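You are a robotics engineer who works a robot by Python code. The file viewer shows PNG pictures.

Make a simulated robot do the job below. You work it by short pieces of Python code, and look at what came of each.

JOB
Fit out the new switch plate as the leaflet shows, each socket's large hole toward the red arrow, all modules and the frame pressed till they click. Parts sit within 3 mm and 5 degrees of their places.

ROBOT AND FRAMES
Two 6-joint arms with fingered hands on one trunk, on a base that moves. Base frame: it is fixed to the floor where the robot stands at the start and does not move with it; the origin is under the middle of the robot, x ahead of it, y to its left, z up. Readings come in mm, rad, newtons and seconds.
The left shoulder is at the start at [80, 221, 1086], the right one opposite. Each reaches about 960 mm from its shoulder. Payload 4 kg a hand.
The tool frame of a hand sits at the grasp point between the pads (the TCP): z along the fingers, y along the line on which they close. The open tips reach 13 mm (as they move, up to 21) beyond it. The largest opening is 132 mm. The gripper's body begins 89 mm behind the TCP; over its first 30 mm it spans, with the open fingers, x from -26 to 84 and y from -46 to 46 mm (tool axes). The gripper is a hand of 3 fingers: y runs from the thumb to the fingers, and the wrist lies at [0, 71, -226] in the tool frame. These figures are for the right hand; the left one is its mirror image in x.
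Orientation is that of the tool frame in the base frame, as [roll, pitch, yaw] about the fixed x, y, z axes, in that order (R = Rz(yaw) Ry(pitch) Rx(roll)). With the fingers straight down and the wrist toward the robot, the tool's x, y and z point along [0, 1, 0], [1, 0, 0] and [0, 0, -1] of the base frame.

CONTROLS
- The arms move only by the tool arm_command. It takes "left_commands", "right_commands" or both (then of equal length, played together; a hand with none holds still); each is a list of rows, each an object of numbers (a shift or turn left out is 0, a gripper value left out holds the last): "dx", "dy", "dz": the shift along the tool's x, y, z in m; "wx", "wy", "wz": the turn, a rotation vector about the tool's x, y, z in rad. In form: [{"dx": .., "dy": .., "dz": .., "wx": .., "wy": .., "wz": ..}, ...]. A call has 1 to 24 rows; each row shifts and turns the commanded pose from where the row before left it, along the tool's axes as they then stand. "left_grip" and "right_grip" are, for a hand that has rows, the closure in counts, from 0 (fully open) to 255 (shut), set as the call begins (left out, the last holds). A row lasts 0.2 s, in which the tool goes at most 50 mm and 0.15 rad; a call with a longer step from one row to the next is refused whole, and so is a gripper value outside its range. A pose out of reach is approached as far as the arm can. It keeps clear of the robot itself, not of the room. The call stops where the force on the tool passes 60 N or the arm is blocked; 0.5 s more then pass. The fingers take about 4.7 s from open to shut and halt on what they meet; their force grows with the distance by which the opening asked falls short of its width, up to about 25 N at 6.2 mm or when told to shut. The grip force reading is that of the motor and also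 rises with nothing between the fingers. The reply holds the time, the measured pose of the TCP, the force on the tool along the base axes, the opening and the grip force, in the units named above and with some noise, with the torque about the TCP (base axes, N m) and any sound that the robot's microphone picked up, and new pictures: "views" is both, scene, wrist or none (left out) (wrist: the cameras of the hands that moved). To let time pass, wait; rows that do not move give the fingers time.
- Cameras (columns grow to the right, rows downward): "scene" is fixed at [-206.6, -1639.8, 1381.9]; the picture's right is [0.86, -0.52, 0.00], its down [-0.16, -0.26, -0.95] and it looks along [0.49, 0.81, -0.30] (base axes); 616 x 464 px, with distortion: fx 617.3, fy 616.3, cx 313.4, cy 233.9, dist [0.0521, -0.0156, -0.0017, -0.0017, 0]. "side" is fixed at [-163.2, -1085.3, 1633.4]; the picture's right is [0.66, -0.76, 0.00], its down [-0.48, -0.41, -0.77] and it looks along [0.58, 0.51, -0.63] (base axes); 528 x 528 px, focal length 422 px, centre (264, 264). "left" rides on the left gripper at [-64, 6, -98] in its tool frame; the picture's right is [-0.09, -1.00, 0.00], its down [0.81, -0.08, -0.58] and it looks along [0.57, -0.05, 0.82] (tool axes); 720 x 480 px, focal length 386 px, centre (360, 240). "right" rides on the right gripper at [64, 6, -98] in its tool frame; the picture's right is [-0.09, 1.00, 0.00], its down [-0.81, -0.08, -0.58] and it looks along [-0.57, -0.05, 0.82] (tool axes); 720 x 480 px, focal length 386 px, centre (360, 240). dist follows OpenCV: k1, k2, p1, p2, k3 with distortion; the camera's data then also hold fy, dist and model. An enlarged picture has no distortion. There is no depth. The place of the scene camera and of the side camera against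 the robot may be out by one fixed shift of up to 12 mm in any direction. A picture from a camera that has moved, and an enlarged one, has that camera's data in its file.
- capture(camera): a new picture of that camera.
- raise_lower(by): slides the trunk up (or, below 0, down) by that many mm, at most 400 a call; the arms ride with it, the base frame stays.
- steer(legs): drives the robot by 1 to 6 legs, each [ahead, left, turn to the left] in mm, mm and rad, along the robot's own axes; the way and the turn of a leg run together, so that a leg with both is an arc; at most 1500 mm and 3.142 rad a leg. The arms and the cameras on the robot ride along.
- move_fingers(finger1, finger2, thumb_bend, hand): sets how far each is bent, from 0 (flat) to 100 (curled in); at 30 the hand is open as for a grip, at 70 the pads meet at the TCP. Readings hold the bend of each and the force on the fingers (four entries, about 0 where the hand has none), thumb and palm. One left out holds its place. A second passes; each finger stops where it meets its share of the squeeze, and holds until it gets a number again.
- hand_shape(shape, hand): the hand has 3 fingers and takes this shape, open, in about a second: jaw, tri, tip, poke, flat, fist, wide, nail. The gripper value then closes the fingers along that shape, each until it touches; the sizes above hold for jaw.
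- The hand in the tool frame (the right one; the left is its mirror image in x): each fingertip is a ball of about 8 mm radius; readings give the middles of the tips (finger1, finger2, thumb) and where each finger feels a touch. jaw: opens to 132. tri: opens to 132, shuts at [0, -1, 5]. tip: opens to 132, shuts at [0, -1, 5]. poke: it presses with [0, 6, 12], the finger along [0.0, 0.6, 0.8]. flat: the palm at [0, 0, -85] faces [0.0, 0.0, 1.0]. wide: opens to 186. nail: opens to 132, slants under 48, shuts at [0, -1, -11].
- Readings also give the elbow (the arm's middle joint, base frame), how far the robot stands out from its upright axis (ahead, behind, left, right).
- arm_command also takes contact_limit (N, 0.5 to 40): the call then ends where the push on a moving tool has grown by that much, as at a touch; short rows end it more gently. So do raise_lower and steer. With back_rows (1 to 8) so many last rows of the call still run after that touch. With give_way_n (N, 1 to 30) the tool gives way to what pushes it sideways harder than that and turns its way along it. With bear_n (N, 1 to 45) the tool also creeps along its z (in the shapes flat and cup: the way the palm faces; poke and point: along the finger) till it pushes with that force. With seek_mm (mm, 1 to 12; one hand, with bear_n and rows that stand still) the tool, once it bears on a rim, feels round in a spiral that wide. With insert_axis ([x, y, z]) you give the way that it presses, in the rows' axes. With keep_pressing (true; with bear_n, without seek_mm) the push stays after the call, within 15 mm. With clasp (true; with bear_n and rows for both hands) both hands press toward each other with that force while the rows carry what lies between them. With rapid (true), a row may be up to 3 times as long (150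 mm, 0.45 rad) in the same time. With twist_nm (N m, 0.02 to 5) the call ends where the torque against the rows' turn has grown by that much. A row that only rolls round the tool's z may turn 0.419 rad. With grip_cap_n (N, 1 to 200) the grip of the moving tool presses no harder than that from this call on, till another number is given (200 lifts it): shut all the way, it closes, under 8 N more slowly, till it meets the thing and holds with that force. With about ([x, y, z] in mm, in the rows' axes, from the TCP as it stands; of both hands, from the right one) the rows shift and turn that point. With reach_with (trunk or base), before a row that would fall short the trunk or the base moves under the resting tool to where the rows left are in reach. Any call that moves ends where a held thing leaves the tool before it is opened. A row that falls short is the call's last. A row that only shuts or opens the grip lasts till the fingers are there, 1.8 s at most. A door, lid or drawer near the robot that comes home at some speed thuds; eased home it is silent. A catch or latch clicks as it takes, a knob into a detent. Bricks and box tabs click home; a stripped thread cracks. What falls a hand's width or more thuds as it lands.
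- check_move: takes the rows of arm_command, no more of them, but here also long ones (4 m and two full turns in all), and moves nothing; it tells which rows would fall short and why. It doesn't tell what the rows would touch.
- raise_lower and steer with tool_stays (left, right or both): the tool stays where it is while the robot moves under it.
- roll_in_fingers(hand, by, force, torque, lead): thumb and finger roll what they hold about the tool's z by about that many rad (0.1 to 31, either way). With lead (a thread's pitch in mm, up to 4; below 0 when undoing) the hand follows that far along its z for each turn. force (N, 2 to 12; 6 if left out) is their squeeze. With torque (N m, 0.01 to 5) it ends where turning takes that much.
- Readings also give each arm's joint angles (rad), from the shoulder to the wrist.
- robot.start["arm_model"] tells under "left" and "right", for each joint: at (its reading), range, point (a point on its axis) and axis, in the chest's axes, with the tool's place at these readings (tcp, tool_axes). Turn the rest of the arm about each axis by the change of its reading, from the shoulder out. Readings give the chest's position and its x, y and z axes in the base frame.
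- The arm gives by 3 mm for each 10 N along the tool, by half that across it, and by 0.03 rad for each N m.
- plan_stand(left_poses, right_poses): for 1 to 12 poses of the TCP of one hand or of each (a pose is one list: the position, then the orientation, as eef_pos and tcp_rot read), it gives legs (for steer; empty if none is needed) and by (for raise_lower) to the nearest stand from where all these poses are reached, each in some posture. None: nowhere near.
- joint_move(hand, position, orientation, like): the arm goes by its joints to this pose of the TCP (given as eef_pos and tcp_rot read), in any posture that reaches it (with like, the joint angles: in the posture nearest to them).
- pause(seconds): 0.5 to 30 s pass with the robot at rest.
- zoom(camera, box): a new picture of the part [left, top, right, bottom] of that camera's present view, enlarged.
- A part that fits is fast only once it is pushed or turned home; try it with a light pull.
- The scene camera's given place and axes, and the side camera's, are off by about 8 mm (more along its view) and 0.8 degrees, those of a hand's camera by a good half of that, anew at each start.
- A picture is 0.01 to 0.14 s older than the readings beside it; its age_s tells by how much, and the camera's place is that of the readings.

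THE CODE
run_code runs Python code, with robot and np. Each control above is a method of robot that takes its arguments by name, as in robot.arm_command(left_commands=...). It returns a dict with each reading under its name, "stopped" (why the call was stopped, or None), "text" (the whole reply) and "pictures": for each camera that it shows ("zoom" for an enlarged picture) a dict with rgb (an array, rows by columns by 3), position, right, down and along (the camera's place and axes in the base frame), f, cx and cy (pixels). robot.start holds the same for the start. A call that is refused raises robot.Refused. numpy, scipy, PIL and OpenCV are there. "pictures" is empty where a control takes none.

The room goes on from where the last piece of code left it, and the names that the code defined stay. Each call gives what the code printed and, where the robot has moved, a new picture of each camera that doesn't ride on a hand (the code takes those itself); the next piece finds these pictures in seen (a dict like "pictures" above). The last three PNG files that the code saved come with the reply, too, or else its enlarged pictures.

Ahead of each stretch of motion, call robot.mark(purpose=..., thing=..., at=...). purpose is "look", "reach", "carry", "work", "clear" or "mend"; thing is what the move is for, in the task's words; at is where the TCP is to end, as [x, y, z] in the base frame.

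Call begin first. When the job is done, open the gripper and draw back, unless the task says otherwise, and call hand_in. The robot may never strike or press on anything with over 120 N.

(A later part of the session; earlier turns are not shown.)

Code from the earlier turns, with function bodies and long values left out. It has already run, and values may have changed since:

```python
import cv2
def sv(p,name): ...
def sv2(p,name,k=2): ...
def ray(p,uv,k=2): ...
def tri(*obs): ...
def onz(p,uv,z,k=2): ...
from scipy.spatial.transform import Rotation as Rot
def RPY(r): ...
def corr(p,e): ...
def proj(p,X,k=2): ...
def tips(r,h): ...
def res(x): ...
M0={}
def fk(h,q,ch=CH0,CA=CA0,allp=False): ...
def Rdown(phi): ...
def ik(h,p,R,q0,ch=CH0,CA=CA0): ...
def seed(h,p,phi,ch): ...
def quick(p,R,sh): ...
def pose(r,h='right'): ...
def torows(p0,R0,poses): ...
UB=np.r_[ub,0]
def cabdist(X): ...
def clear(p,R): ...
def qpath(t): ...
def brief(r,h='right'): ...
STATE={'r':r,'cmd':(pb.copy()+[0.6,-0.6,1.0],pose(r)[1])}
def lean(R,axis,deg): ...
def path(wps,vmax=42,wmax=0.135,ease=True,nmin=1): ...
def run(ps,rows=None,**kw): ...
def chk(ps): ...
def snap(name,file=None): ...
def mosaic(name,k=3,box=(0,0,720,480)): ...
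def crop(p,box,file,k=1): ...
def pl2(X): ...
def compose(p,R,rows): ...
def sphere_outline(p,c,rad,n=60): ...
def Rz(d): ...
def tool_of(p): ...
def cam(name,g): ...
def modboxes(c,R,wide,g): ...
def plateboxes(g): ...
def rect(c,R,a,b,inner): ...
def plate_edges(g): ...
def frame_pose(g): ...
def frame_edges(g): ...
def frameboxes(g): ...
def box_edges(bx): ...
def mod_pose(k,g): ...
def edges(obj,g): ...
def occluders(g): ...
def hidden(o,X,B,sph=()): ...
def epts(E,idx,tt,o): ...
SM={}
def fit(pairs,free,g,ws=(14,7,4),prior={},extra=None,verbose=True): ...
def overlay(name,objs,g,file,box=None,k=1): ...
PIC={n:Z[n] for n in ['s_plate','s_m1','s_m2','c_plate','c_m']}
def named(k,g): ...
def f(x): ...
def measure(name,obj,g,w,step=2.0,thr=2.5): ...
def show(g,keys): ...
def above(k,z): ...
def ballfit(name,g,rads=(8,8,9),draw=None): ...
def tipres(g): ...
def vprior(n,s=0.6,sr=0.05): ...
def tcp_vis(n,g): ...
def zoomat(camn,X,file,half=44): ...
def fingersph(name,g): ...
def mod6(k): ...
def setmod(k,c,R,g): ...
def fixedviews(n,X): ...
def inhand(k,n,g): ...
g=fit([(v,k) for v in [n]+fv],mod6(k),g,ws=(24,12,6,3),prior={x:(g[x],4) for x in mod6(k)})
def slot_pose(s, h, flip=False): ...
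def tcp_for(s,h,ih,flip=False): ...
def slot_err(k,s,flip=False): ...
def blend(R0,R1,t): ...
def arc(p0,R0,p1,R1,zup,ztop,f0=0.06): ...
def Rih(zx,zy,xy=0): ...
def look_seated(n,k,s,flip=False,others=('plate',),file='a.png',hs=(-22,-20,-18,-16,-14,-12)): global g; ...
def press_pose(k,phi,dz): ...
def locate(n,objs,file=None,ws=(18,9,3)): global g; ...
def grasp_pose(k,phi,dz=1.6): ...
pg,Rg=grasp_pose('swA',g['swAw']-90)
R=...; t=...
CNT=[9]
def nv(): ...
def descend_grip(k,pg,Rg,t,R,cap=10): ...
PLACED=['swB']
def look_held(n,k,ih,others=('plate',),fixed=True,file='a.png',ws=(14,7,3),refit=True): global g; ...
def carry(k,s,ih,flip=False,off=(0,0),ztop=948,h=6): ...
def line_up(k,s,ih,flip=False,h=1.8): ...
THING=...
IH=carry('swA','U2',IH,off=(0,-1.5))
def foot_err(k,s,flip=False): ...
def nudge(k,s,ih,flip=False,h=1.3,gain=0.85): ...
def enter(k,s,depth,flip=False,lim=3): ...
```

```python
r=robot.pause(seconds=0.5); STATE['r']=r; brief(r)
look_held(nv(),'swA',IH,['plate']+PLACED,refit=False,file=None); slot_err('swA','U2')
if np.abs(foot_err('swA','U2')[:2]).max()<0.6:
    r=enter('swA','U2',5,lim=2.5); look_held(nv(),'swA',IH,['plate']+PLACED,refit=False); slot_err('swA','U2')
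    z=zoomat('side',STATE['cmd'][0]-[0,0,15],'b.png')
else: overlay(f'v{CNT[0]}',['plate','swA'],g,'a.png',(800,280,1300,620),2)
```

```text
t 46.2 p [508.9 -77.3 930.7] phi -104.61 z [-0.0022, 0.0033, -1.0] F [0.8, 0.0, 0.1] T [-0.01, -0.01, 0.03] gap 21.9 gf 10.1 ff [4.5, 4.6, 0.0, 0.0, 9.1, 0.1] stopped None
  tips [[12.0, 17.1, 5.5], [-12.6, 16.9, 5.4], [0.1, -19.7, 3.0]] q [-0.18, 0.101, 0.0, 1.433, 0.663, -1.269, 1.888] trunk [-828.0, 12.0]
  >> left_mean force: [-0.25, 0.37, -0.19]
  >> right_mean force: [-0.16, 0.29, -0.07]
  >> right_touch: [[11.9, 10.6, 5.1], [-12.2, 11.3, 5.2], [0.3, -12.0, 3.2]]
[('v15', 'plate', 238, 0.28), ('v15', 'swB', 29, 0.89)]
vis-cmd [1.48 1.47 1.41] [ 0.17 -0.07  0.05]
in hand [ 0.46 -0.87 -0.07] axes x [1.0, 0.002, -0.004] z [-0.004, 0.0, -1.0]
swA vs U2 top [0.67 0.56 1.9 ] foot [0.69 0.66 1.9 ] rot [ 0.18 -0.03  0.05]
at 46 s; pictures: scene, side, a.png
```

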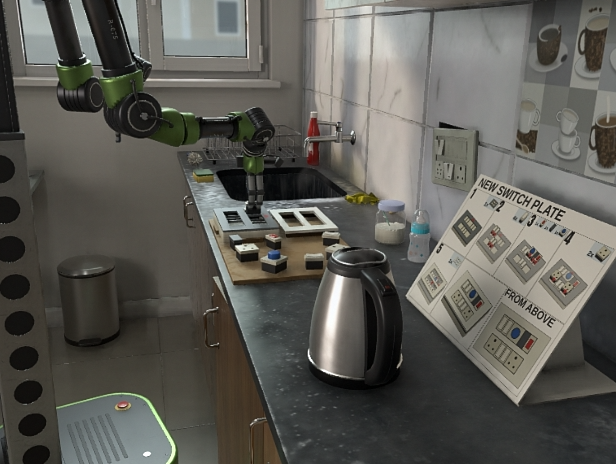

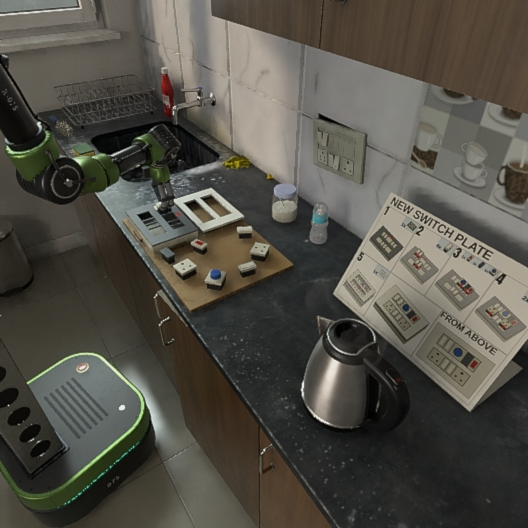

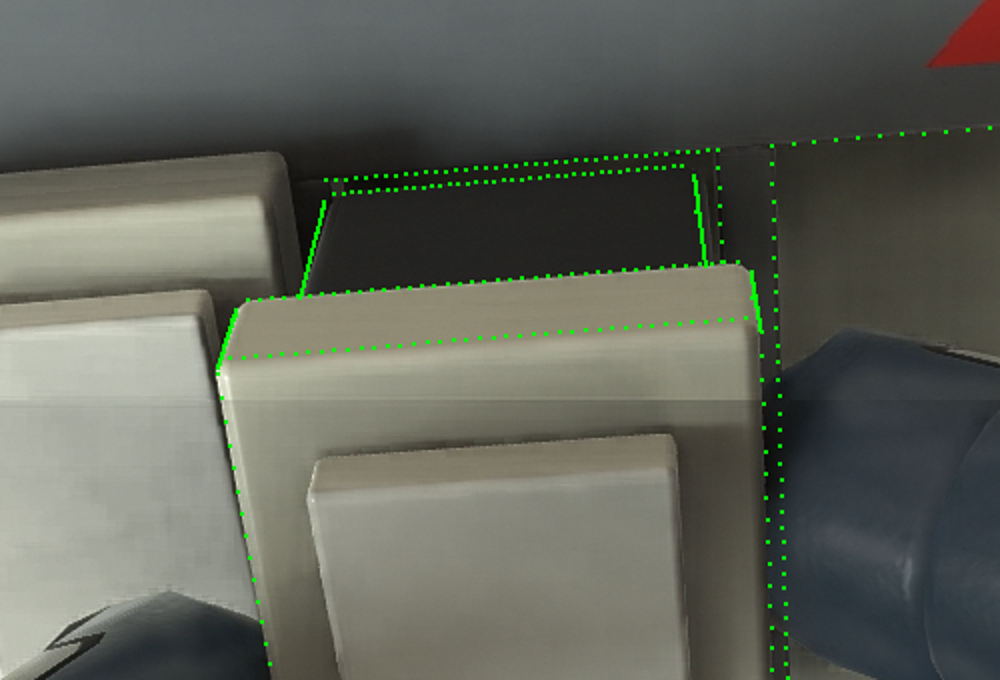

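```python
def bright(box,file,gain=4,k=2):
    z=robot.zoom(camera='right',box=box)['pictures']['zoom']; im=cv2.GaussianBlur(z['rgb'].astype(np.float32),(0,0),1.2)
    crop(np.clip((im-8)*gain,0,255).astype(np.uint8),(0,0,im.shape[1],im.shape[0]),file,k); return z
z=bright([290,95,410,175],'a.png',5)
```

```text
at 46 s; pictures: a.png
```

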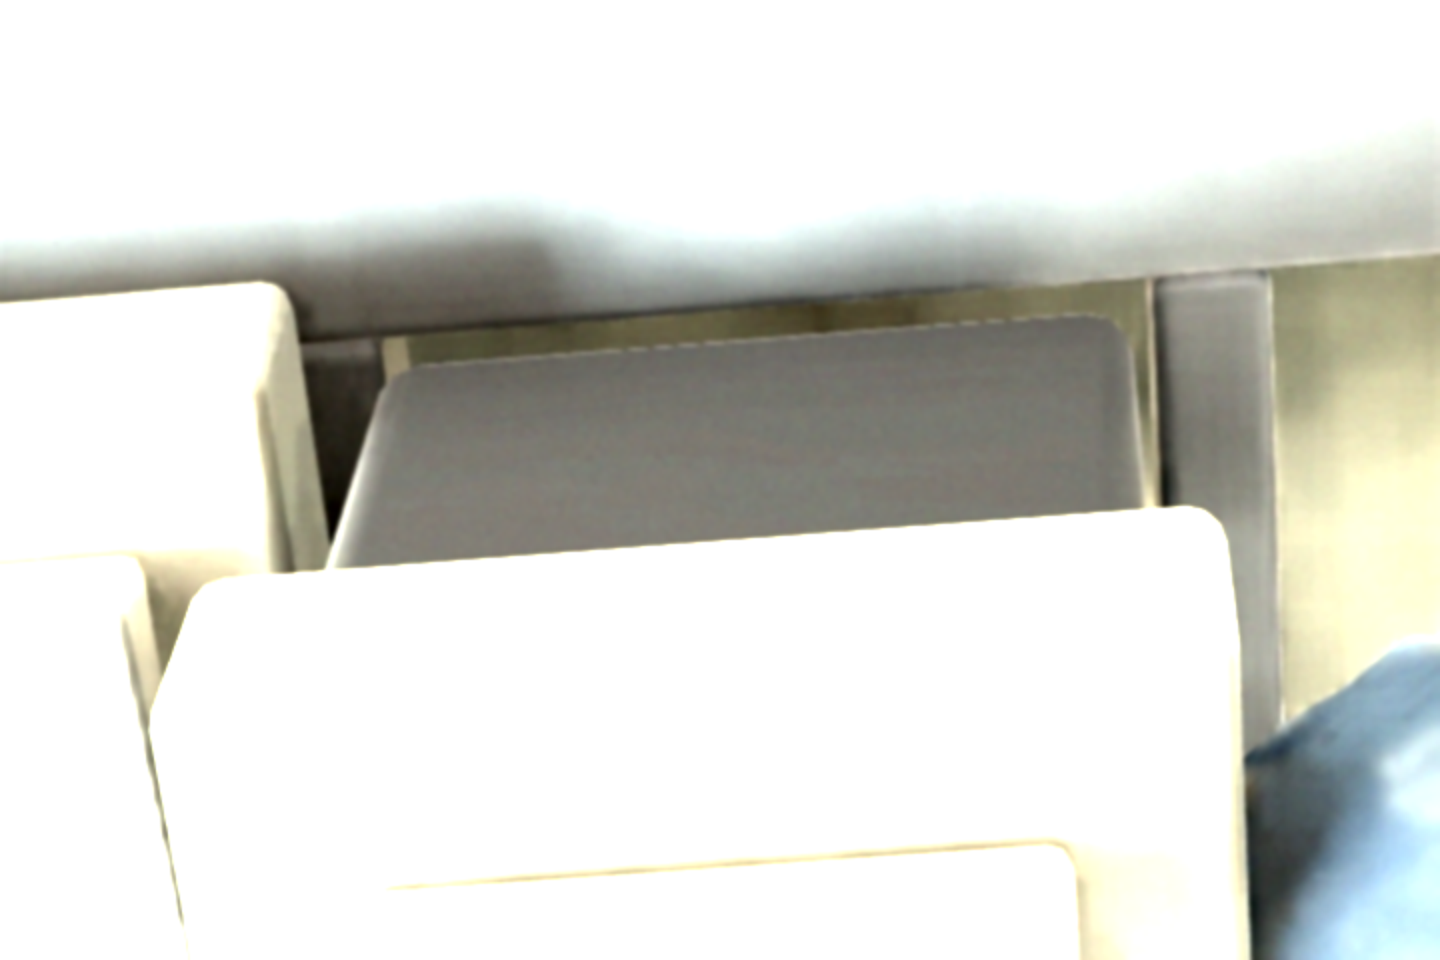

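```python
def enter(k,s,depth,flip=False,lim=3,d=None):
    e=foot_err(k,s,flip); p0,R0=STATE['cmd']; d=Rz(g['pyaw'])@np.r_[-0.9*e[:2] if d is None else d,0]; L=e[2]+depth; n=int(np.ceil(L/2.2))
    return run([(p0+d-[0,0,0.8],R0)]+[(p0+d-[0,0,0.8+(L-0.8)*(i+1)/n],R0) for i in range(n)],contact_limit=lim)
r=enter('swA','U2',5,lim=2.5,d=(-0.7,-0.1)); look_held(nv(),'swA',IH,['plate']+PLACED,refit=False); slot_err('swA','U2')
z=zoomat('side',STATE['cmd'][0]-[0,0,15],'b.png')
```

```text
t 47.4 p [507.4 -74.3 924.6] phi -104.61 z [-0.0022, 0.0033, -1.0] F [2.0, -1.3, 1.6] T [0.03, 0.0, -0.02] gap 21.9 gf 10.0 ff [4.8, 4.7, 0.1, 0.0, 8.7, 0.0] stopped None
  tips [[12.0, 17.1, 5.5], [-12.6, 16.9, 5.4], [0.1, -19.7, 3.0]] q [-0.182, 0.099, 0.0, 1.422, 0.665, -1.257, 1.881] trunk [-828.0, 12.0]
  >> right_touch: [[11.4, 11.1, 4.7], [-11.0, 11.1, 5.5], [-0.1, -13.0, 3.3]]
  err [2.29 2.94 3.38] [ 0.15 -0.1   0.04]
[('v16', 'plate', 256, 0.25), ('v16', 'swB', 26, 0.82)]
vis-cmd [1.02 1.94 3.69] [ 0.15 -0.12  0.05]
in hand [ 0.46 -0.87 -0.07] axes x [1.0, 0.002, -0.004] z [-0.004, 0.0, -1.0]
swA vs U2 top [-0.59  0.79 -2.71] foot [-0.55  0.88 -2.71] rot [ 0.18 -0.08  0.05]
at 47 s; pictures: scene, side, a.png, b.png
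```

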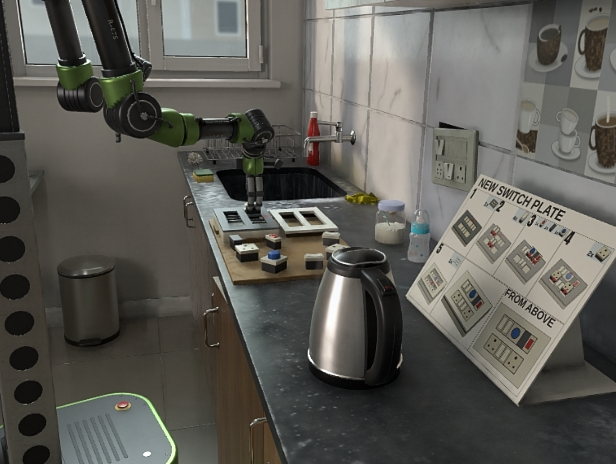

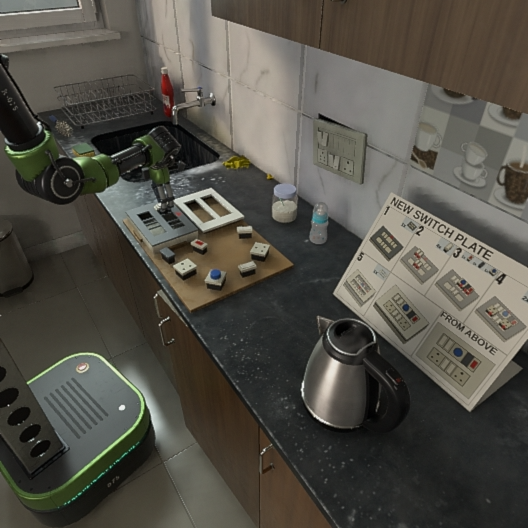

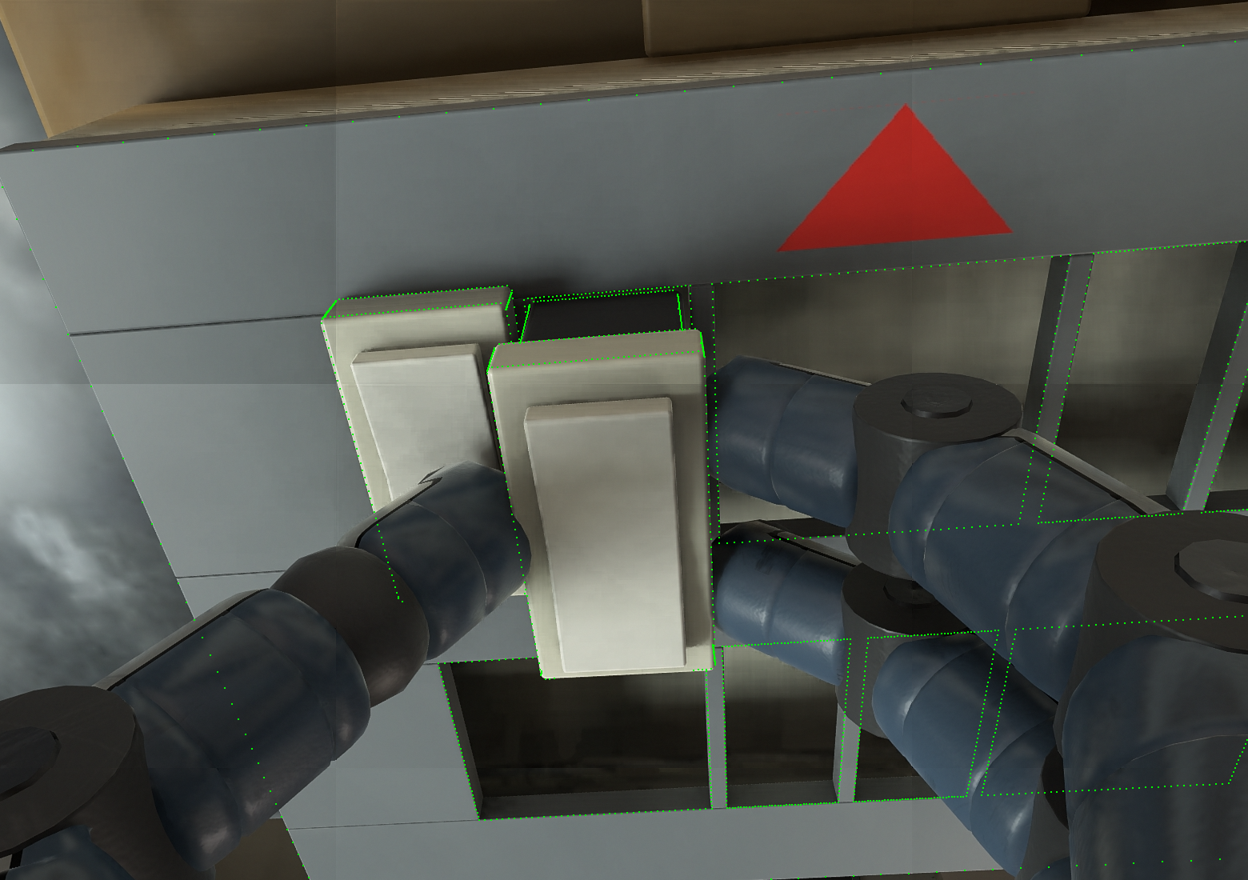

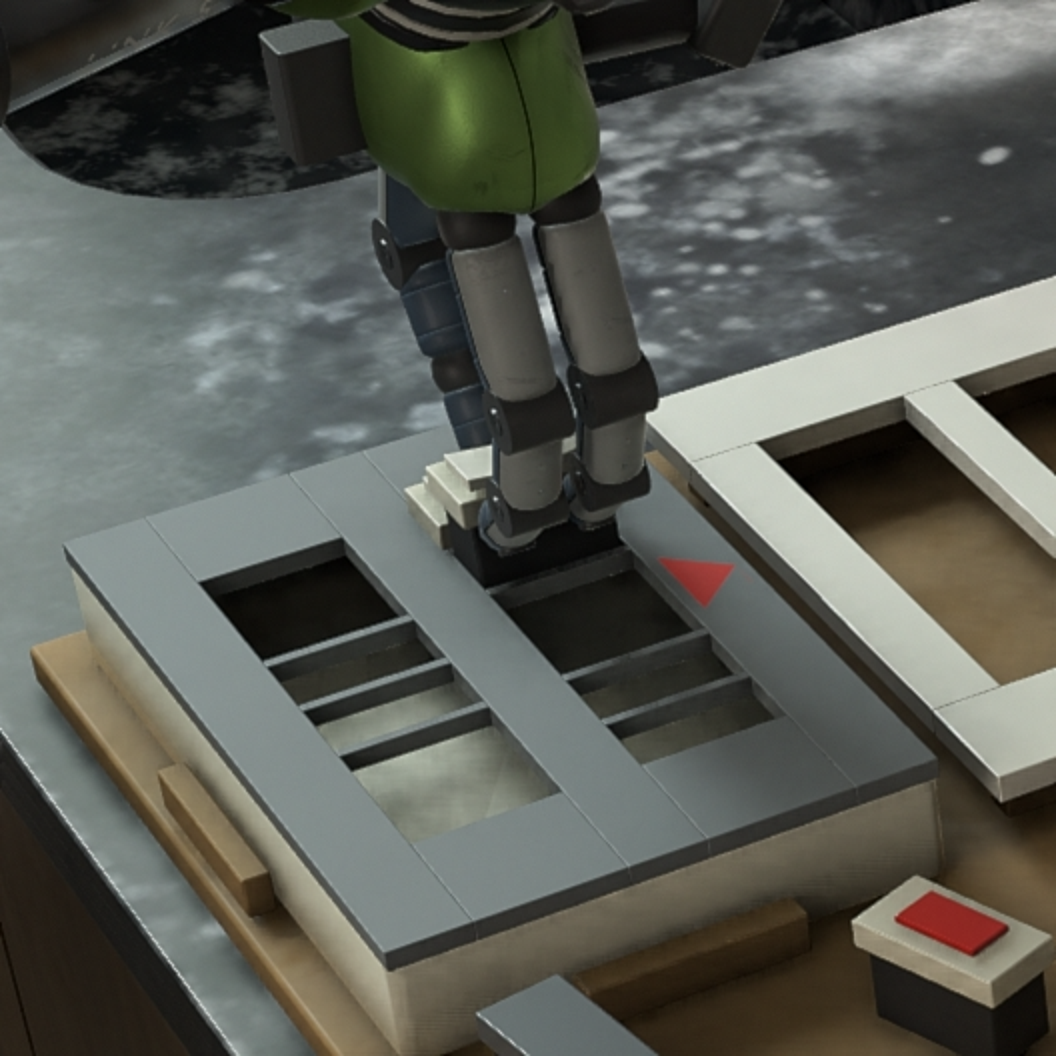

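```python
p0,R0=STATE['cmd']
r=run([(p0-UB*0.6+[0,0,0.6],R0)]*3,right_grip=197)
look_seated(nv(),'swA','U2',others=['plate']+PLACED); sv2(PIC[f'c_v{CNT[0]}'],'b.png')
```

```text
t 48.8 p [507.2 -78.2 924.9] phi -104.61 z [-0.0022, 0.0033, -1.0] F [-0.4, 0.3, 1.2] T [0.02, -0.03, -0.01] gap 27.0 gf 0.0 ff [0.0, 0.1, 0.0, 0.1, 1.2, 0.1] stopped None
  tips [[12.0, 21.3, 4.8], [-12.0, 20.1, 4.3], [0.5, -22.7, 4.1]] q [-0.178, 0.099, 0.0, 1.421, 0.667, -1.258, 1.876] trunk [-828.0, 12.0]
  >> left_mean force: [-0.05, 0.28, 0.3]
  >> right_mean force: [-0.17, -0.41, 2.22]
  >> right_touch: [-, -, [2.2, -24.2, 14.1]]
  err [ 2.24 -0.38  3.08] [ 0.15 -0.1   0.04]
[('v17', 'plate', 275, 0.25), ('v17', 'swB', 28, 1.06)]
[(149, np.float64(1.6)), (149, np.float64(1.7)), (148, np.float64(1.7)), (106, np.float64(8.5)), (108, np.float64(8.6)), (99, np.float64(8.7))]
swA vs U2 top [  0.24   0.05 -20.29] foot [  0.25   0.26 -20.29] rot [ 0.4  -0.03  0.44]
gap under cap 1.65 vis-cmd [0.98 1.13 2.68]
at 49 s; pictures: scene, side, a.png, b.png
```

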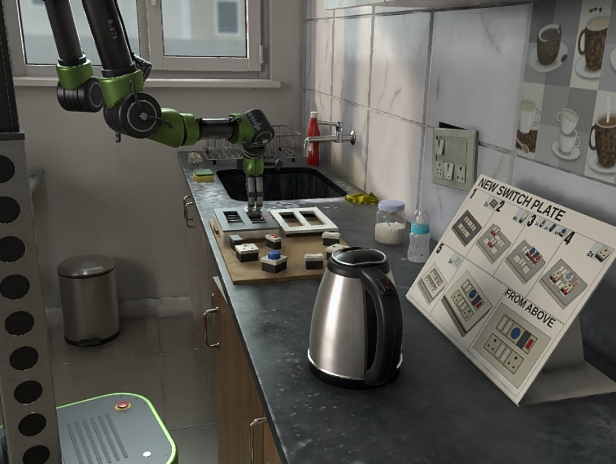

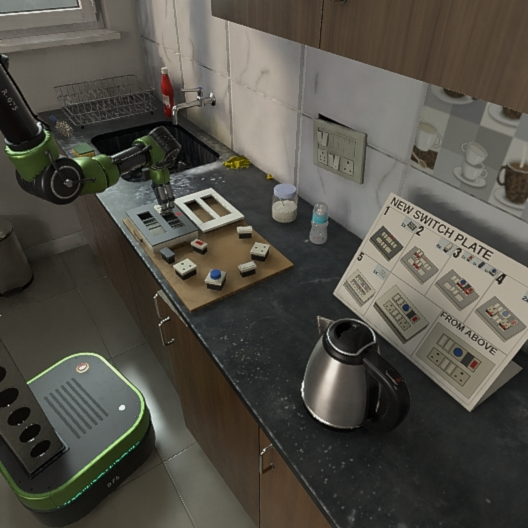

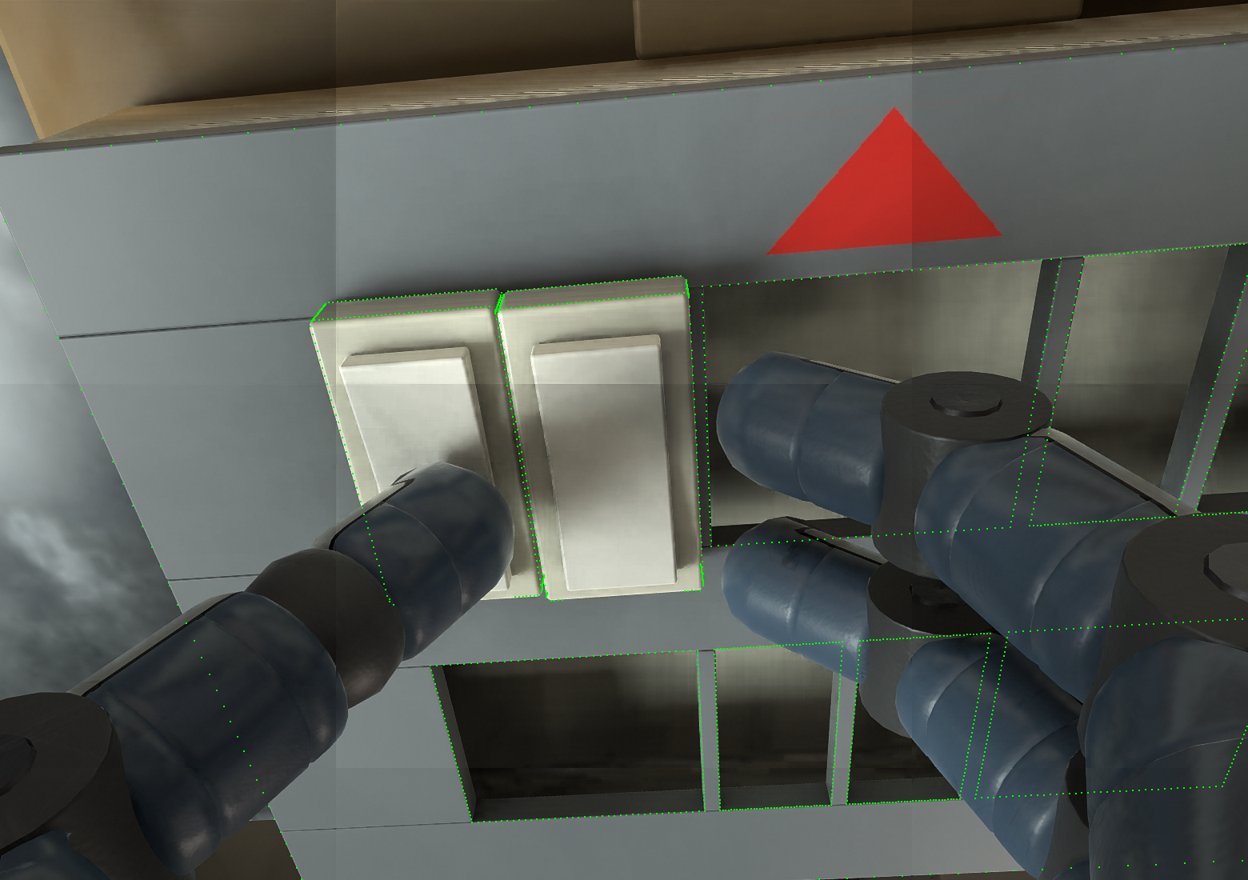

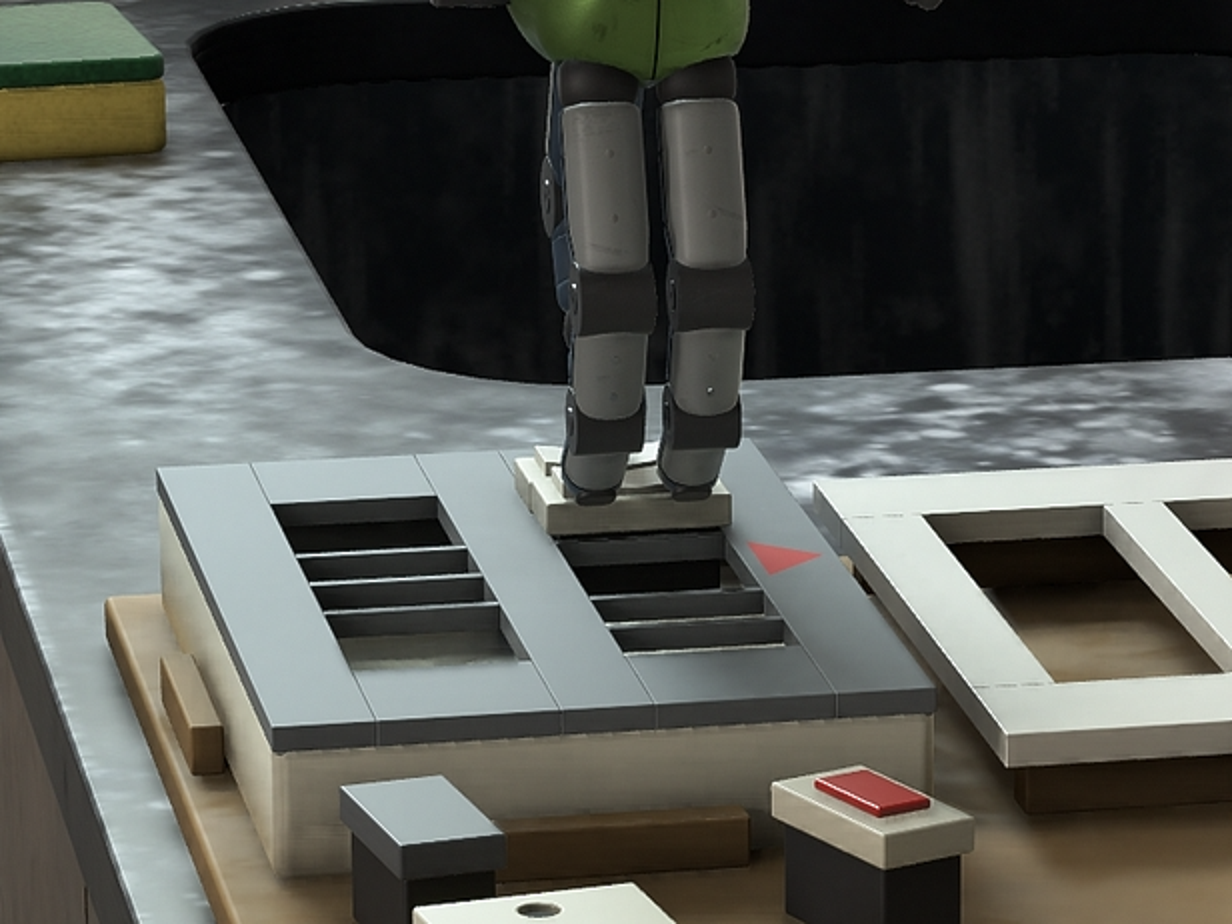

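```python
def press(k,s,phi,top=4.6,flip=False,force=20,n=5,wait=2):
    pp,Rp=press_pose(k,phi,top+3.4)
    robot.mark(purpose='work',thing=THING[k],at=(pp-[0,0,6]).round().tolist())
    r=run([(pp,Rp)]*n,right_grip=255); heard='heard' in r['text']
    r=run([STATE['cmd']]*wait,bear_n=force); heard|='snap' in r['text']
    look_seated(nv(),k,s,flip,others=['plate']+PLACED,hs=(-22,-20.4),file=None)
    t,R=tcp_vis(f'v{CNT[0]}',g); STATE['cmd']=(np.r_[(pp[:2]+t[:2])/2,t[2]-0.33*r['right_ft_force'][2]],Rp)
    if heard: setmod(k,*slot_pose(s,-21.8,flip),g); PLACED.append(k)
    return heard
def reach(k,phi,grip,dz=1.6,ztop=940,zup=934):
    pg,Rg=grasp_pose(k,phi,dz); p0,R0=STATE['cmd']
    robot.mark(purpose='reach',thing=THING[k],at=pg.round().tolist())
    ps,rows=path(arc(p0,R0,pg+[0,0,26],Rg,zup,ztop),vmax=38); ps=ps+[ps[-1]]
    if not chk(ps): return None
    r=run(ps,right_grip=grip); t,R=locate(nv(),['plate']+list(M0),'a.png'); return pg,Rg,t,R
STATE['cmd']=(STATE['cmd'][0]+[1,1.1,1.4],STATE['cmd'][1])
if press('swA','U2',g['pyaw']-90):
    RE=reach('swC',g['swCw']-90,182)
```

```text
t 50.4 p [507.9 -75.7 929.3] phi -104.61 z [-0.0022, 0.0033, -1.0] F [-0.5, -0.7, 0.5] T [0.04, 0.01, 0.04] gap 0.0 gf 10.0 ff [0.0, 0.0, 0.1, 0.0, 0.0, 0.1] stopped None
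  tips [[11.4, 3.8, 5.1], [-11.6, 3.6, 5.1], [0.3, -7.0, 4.0]] q [-0.182, 0.099, 0.0, 1.436, 0.661, -1.267, 1.89] trunk [-828.0, 12.0]
  >> left_mean force: [0.01, -0.03, 0.04]
  >> right_mean force: [0.03, 0.19, 0.24]
  err [ 0.37 -0.67  0.58] [0.19 0.13 0.15]
t 51.5 p [507.9 -75.  922.9] phi -104.55 z [0.0019, 0.0073, -1.0] F [-2.9, -1.4, 16.2] T [0.03, 0.05, 0.03] gap 0.0 gf 10.0 ff [0.0, 0.0, 0.0, 0.1, 0.1, 0.0] stopped None
  tips [[11.8, 1.8, 4.0], [-12.0, 1.7, 3.7], [0.3, -4.6, 3.3]] q [-0.18, 0.106, 0.0, 1.407, 0.668, -1.248, 1.873] trunk [-828.0, 12.0]
  >> left_mean force: [0.18, 0.14, -0.02]
  >> right_mean force: [-1.49, -0.96, 8.81]
  >> heard: snap
  err [ 0.37  0.03 -5.82] [ 0.42 -0.11  0.2 ]
[('v18', 'plate', 223, 0.22), ('v18', 'swB', 26, 1.1)]
[(139, np.float64(0.6)), (139, np.float64(0.6))]
swA vs U2 top [  0.15  -0.05 -21.37] foot [  0.12  -0.03 -21.37] rot [0.05 0.06 0.37]
gap under cap 0.56 vis-cmd [-0.92 -0.01 -4.95]
11 rows: every row is in reach cab 220
t 53.9 p [ 614.3 -328.5  918. ] phi -132.91 z [0.0017, 0.0033, -1.0] F [0.0, 0.1, 0.3] T [0.01, 0.04, 0.0] gap 36.8 gf 0.0 ff [0.0, 0.0, 0.0, 0.0, 0.0, 0.0] stopped None
  tips [[12.6, 26.7, 5.1], [-12.2, 27.3, 5.2], [0.1, -27.3, 4.2]] q [0.321, 0.401, 0.0, 0.988, 0.698, -1.157, 1.784] trunk [-828.0, 12.0]
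  err [ 0.6   0.73 -1.44] [ 0.19 -0.1  -0.07]
[('v19', 'plate', 77, 0.71), ('v19', 'blank', 25, 0.41), ('v19', 'lamp', 70, 0.26), ('v19', 'swA', 9, 1.64), ('v19', 'swC', 79, 0.35), ('v19', 'sockB', 54, 0.07)]
vis [ 615.24 -329.11  918.65] vis-cmd [ 1.54  0.13 -0.78] [ 0.3  -0.12  0.03] vis-read [ 0.94 -0.61  0.65]
at 54 s; pictures: scene, side, a.png
```

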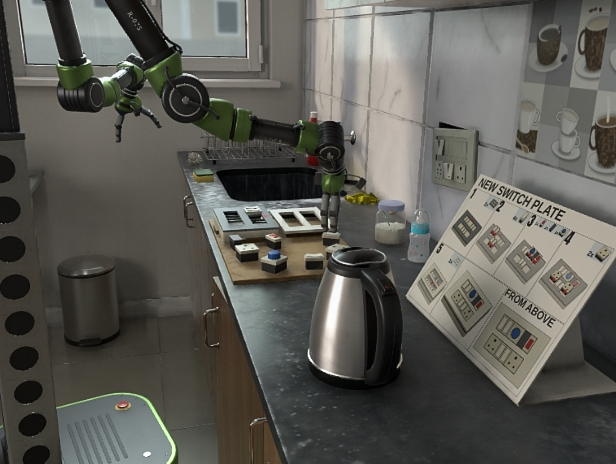

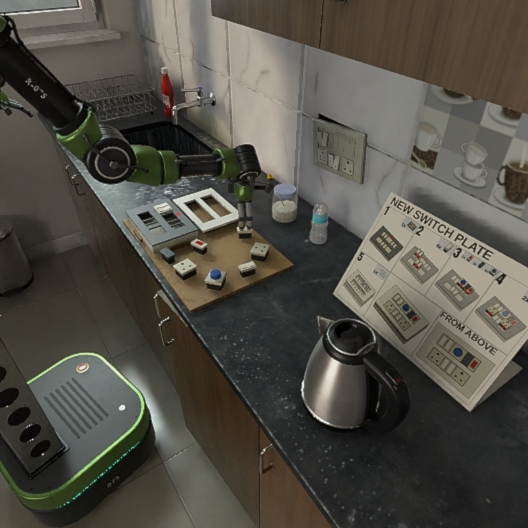

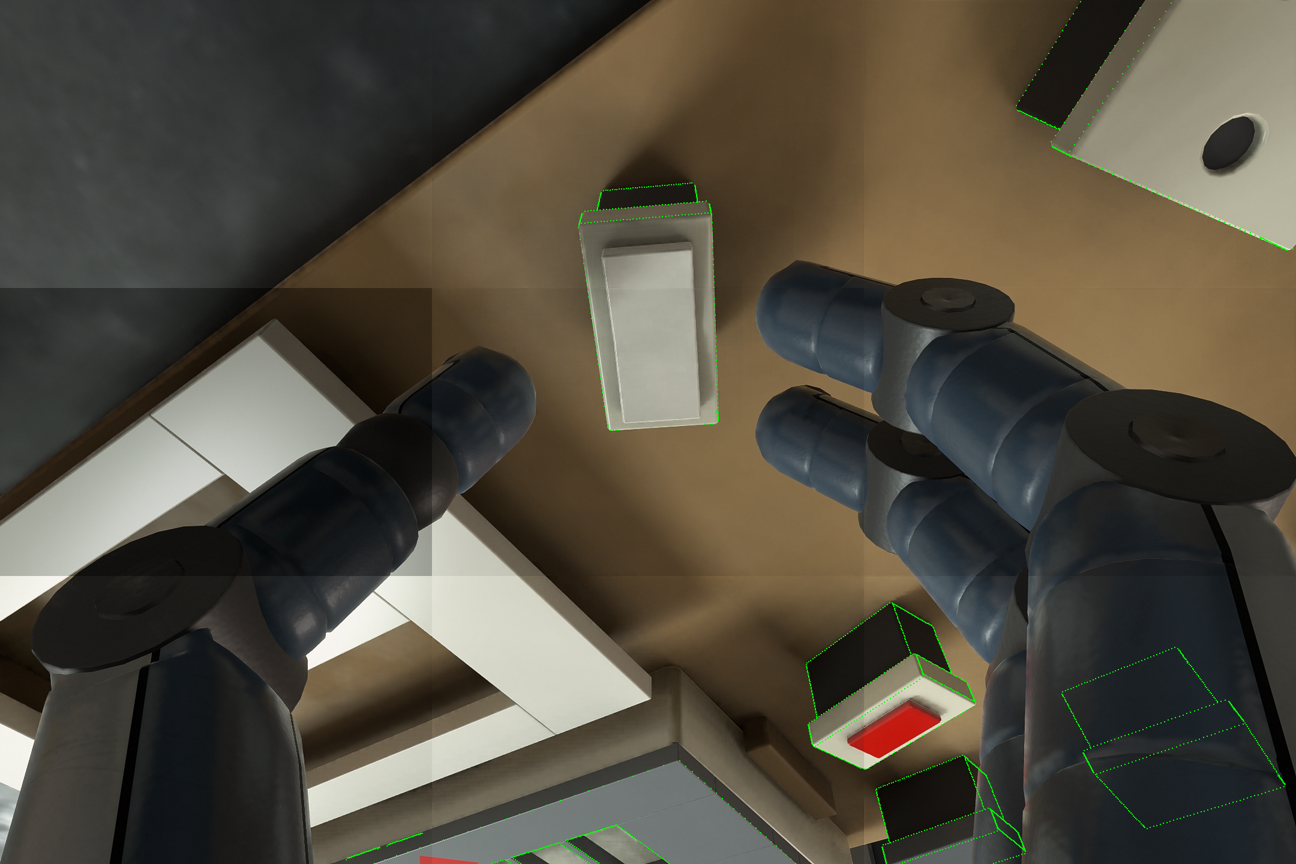

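```python
_measure=measure
def measure(name,obj,g,w,step=2.0,thr=None):
    near=name[0]=='v' and obj in M0
    return _measure(name,obj,g,w,1.0 if near else step,thr if thr else (0.7 if near else 2.5))
def descend_grip(k,pg,Rg,t,R,cap=10,others=None):
    others=others or ['plate','frame']+list(M0)
    STATE['cmd']=(t,R)
    ps,rows=path([(pg+[0,0,13],Rg),(pg,Rg)],vmax=9); r=run(ps)
    t,R=locate(nv(),others,ws=(20,10,3))
    e=pg-t; print('remaining (tool)',Rg.T@e)
    if np.linalg.norm(e)>3: return None
    STATE['cmd']=(t,R)
    r=run([(t+0.8*e,R)]*6 if np.linalg.norm((Rg.T@e)[1:])>0.45 else [(t,R)],right_grip=255,grip_cap_n=cap)
    if r['right_grip_force']<0.8*cap: r=run([STATE['cmd']])
    Rm=mod_pose(k,g)[1]
    ih=look_held(nv(),k,(Rg.T@(mod_pose(k,g)[0]-STATE['cmd'][0])-[0,0,.6],Rg.T@Rm),[o for o in others if o!=k]); STATE['cmd']=STATE['vis']; return ih
def carry(k,s,ih,flip=False,off=(0,0),ztop=948,h=6):
    p0,R0=STATE['cmd']; pt_,Rt_=tcp_for(s,h,ih,flip); pt_=pt_+Rz(g['pyaw'])@np.r_[off,0]
    robot.mark(purpose='carry',thing=THING[k],at=tcp_for(s,-8,ih,flip)[0].round().tolist())
    ps,rows=path(arc(p0,R0,pt_+[0,0,3],Rt_,932,ztop),vmax=38); ps+=[(pt_+[0,0,1],Rt_),(pt_,Rt_)]
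    if not chk(ps): return None
    r=run(ps); ih=look_held(nv(),k,ih,['plate']+PLACED,ws=(7,4,3)); slot_err(k,s,flip); return ih
def line_up(k,s,ih,flip=False,h=1.8):
    STATE['cmd']=STATE['vis']; ps,rows=path([tcp_for(s,h,ih,flip)],nmin=2)
    r=run(ps+ps[-1:]); look_held(nv(),k,ih,['plate']+PLACED,refit=False); slot_err(k,s,flip)
IH=descend_grip('swC',*RE)
if IH is not None and abs(IH[1][2,2])>0.995 and min(STATE['r']['right_finger forces'][:2])>2:
    IH=carry('swC','L3',IH)
    line_up('swC','L3',IH); z=bright([290,95,410,175],'b.png',4,1)
```

```text
t 55.1 p [ 614.9 -331.   891.9] phi -132.91 z [-0.0052, -0.0041, -1.0] F [-0.1, 0.5, -1.1] T [0.0, -0.03, 0.01] gap 36.8 gf 0.0 ff [0.0, 0.0, 0.0, 0.1, 0.0, 0.0] stopped None
  tips [[12.6, 26.7, 5.1], [-12.2, 27.3, 5.2], [0.1, -27.3, 4.2]] q [0.319, 0.435, 0.0, 0.855, 0.717, -1.082, 1.717] trunk [-828.0, 12.0]
  err [ 1.2  -1.77 -1.54] [-0.24  0.3  -0.07]
[('v20', 'plate', 1, 1.9), ('v20', 'frame', 93, 0.34), ('v20', 'blank', 3, 0.4), ('v20', 'lamp', 113, 0.19), ('v20', 'swC', 153, 0.35), ('v20', 'sockB', 84, 0.4)]
vis [ 613.89 -330.13  892.2 ] vis-cmd [ 0.19 -0.89 -1.23] [-0.32  0.26 -0.04] vis-read [-1.01  0.87  0.3 ]
remaining (tool) [-0.75 -0.53 -1.23]
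t 56.3 p [ 612.7 -330.5  893.2] phi -132.91 z [-0.0052, -0.0041, -1.0] F [0.5, -0.6, -0.6] T [-0.02, 0.02, 0.03] gap 21.0 gf 10.3 ff [4.4, 4.4, 0.0, 0.0, 8.5, 0.0] stopped None
  tips [[11.5, 18.4, 5.2], [-11.4, 19.3, 4.5], [0.5, -17.2, 4.1]] q [0.318, 0.429, 0.0, 0.866, 0.716, -1.084, 1.723] trunk [-828.0, 12.0]
  >> left_mean force: [0.04, -0.12, 0.11]
  >> right_mean force: [0.04, 0.27, 0.23]
  >> right_touch: [[12.5, 13.5, 4.6], [-12.0, 13.3, 4.4], [-0.4, -11.3, 3.1]]
  err [-1.04 -1.09  0.01] [ 0.08  0.04 -0.03]
[('v21', 'plate', 2, 1.94), ('v21', 'frame', 98, 0.32), ('v21', 'blank', 1, 0.08), ('v21', 'lamp', 99, 0.2), ('v21', 'sockB', 75, 0.23)]
[('v21', 'swC', 106, 0.19), ('s_v21', 'swC', 34, 0.11), ('c_v21', 'swC', 41, 0.37)]
vis-cmd [-0.69  0.22 -0.5 ] [ 0.06 -0.01 -0.06]
in hand [ 0.58  1.27 -0.32] axes x [1.0, -0.003, -0.001] z [-0.001, 0.054, -0.999]
14 rows: every row is in reach cab 214
t 59.5 p [440.5 -82.4 934.1] phi -104.85 z [-0.012, -0.0533, -0.9985] F [-0.6, -0.4, -0.6] T [0.0, -0.02, 0.01] gap 21.1 gf 9.4 ff [4.5, 4.5, 0.0, 0.0, 9.0, 0.0] stopped None
  tips [[11.5, 18.4, 5.2], [-11.4, 19.3, 4.5], [0.5, -17.2, 4.1]] q [-0.234, -0.073, 0.0, 1.655, 0.581, -1.286, 1.981] trunk [-828.0, 12.0]
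  >> right_touch: [[11.7, 12.8, 4.9], [-12.3, 13.1, 5.1], [0.1, -10.6, 4.3]]
  err [-0.07 -0.34  0.78] [-0.07 -0.14  0.09]
[('v22', 'plate', 173, 0.34), ('v22', 'swB', 39, 0.31), ('v22', 'swA', 62, 1.5)]
[('v22', 'swC', 103, 0.15), ('s_v22', 'swC', 56, 0.49), ('c_v22', 'swC', 57, 0.23)]
vis-cmd [-1.79 -0.14  0.85] [-0.08 -0.09 -0.  ]
in hand [ 0.6   1.23 -0.45] axes x [1.0, -0.003, -0.0] z [-0.0, 0.057, -0.998]
swC vs L3 top [-1.68 -0.54  6.98] foot [-1.64 -0.48  6.98] rot [ 0.13 -0.07 -0.02]
t 60.3 p [441.3 -81.7 929. ] phi -104.85 z [-0.012, -0.0533, -0.9985] F [-0.4, -1.5, 0.1] T [0.02, 0.05, -0.03] gap 21.1 gf 9.8 ff [4.5, 4.4, 0.0, 0.0, 9.0, 0.0] stopped None
  tips [[11.5, 18.4, 5.2], [-11.4, 19.3, 4.5], [0.5, -17.2, 4.1]] q [-0.232, -0.07, 0.0, 1.637, 0.583, -1.276, 1.972] trunk [-828.0, 12.0]
  >> right_touch: [[12.1, 12.8, 5.7], [-12.4, 12.4, 5.2], [0.8, -10.7, 3.9]]
  err [0.75 0.41 0.01] [ 0.11 -0.15  0.07]
[('v23', 'plate', 163, 0.29), ('v23', 'swB', 40, 0.29), ('v23', 'swA', 64, 1.79)]
vis-cmd [-1.13 -0.21  0.8 ] [ 0.11 -0.15 -0.04]
in hand [ 0.6   1.23 -0.45] axes x [1.0, -0.003, -0.0] z [-0.0, 0.057, -0.998]
swC vs L3 top [-1.04 -0.5   2.6 ] foot [-0.98 -0.42  2.6 ] rot [ 0.15 -0.11 -0.04]
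at 60 s; pictures: scene, side, a.png, b.png
```

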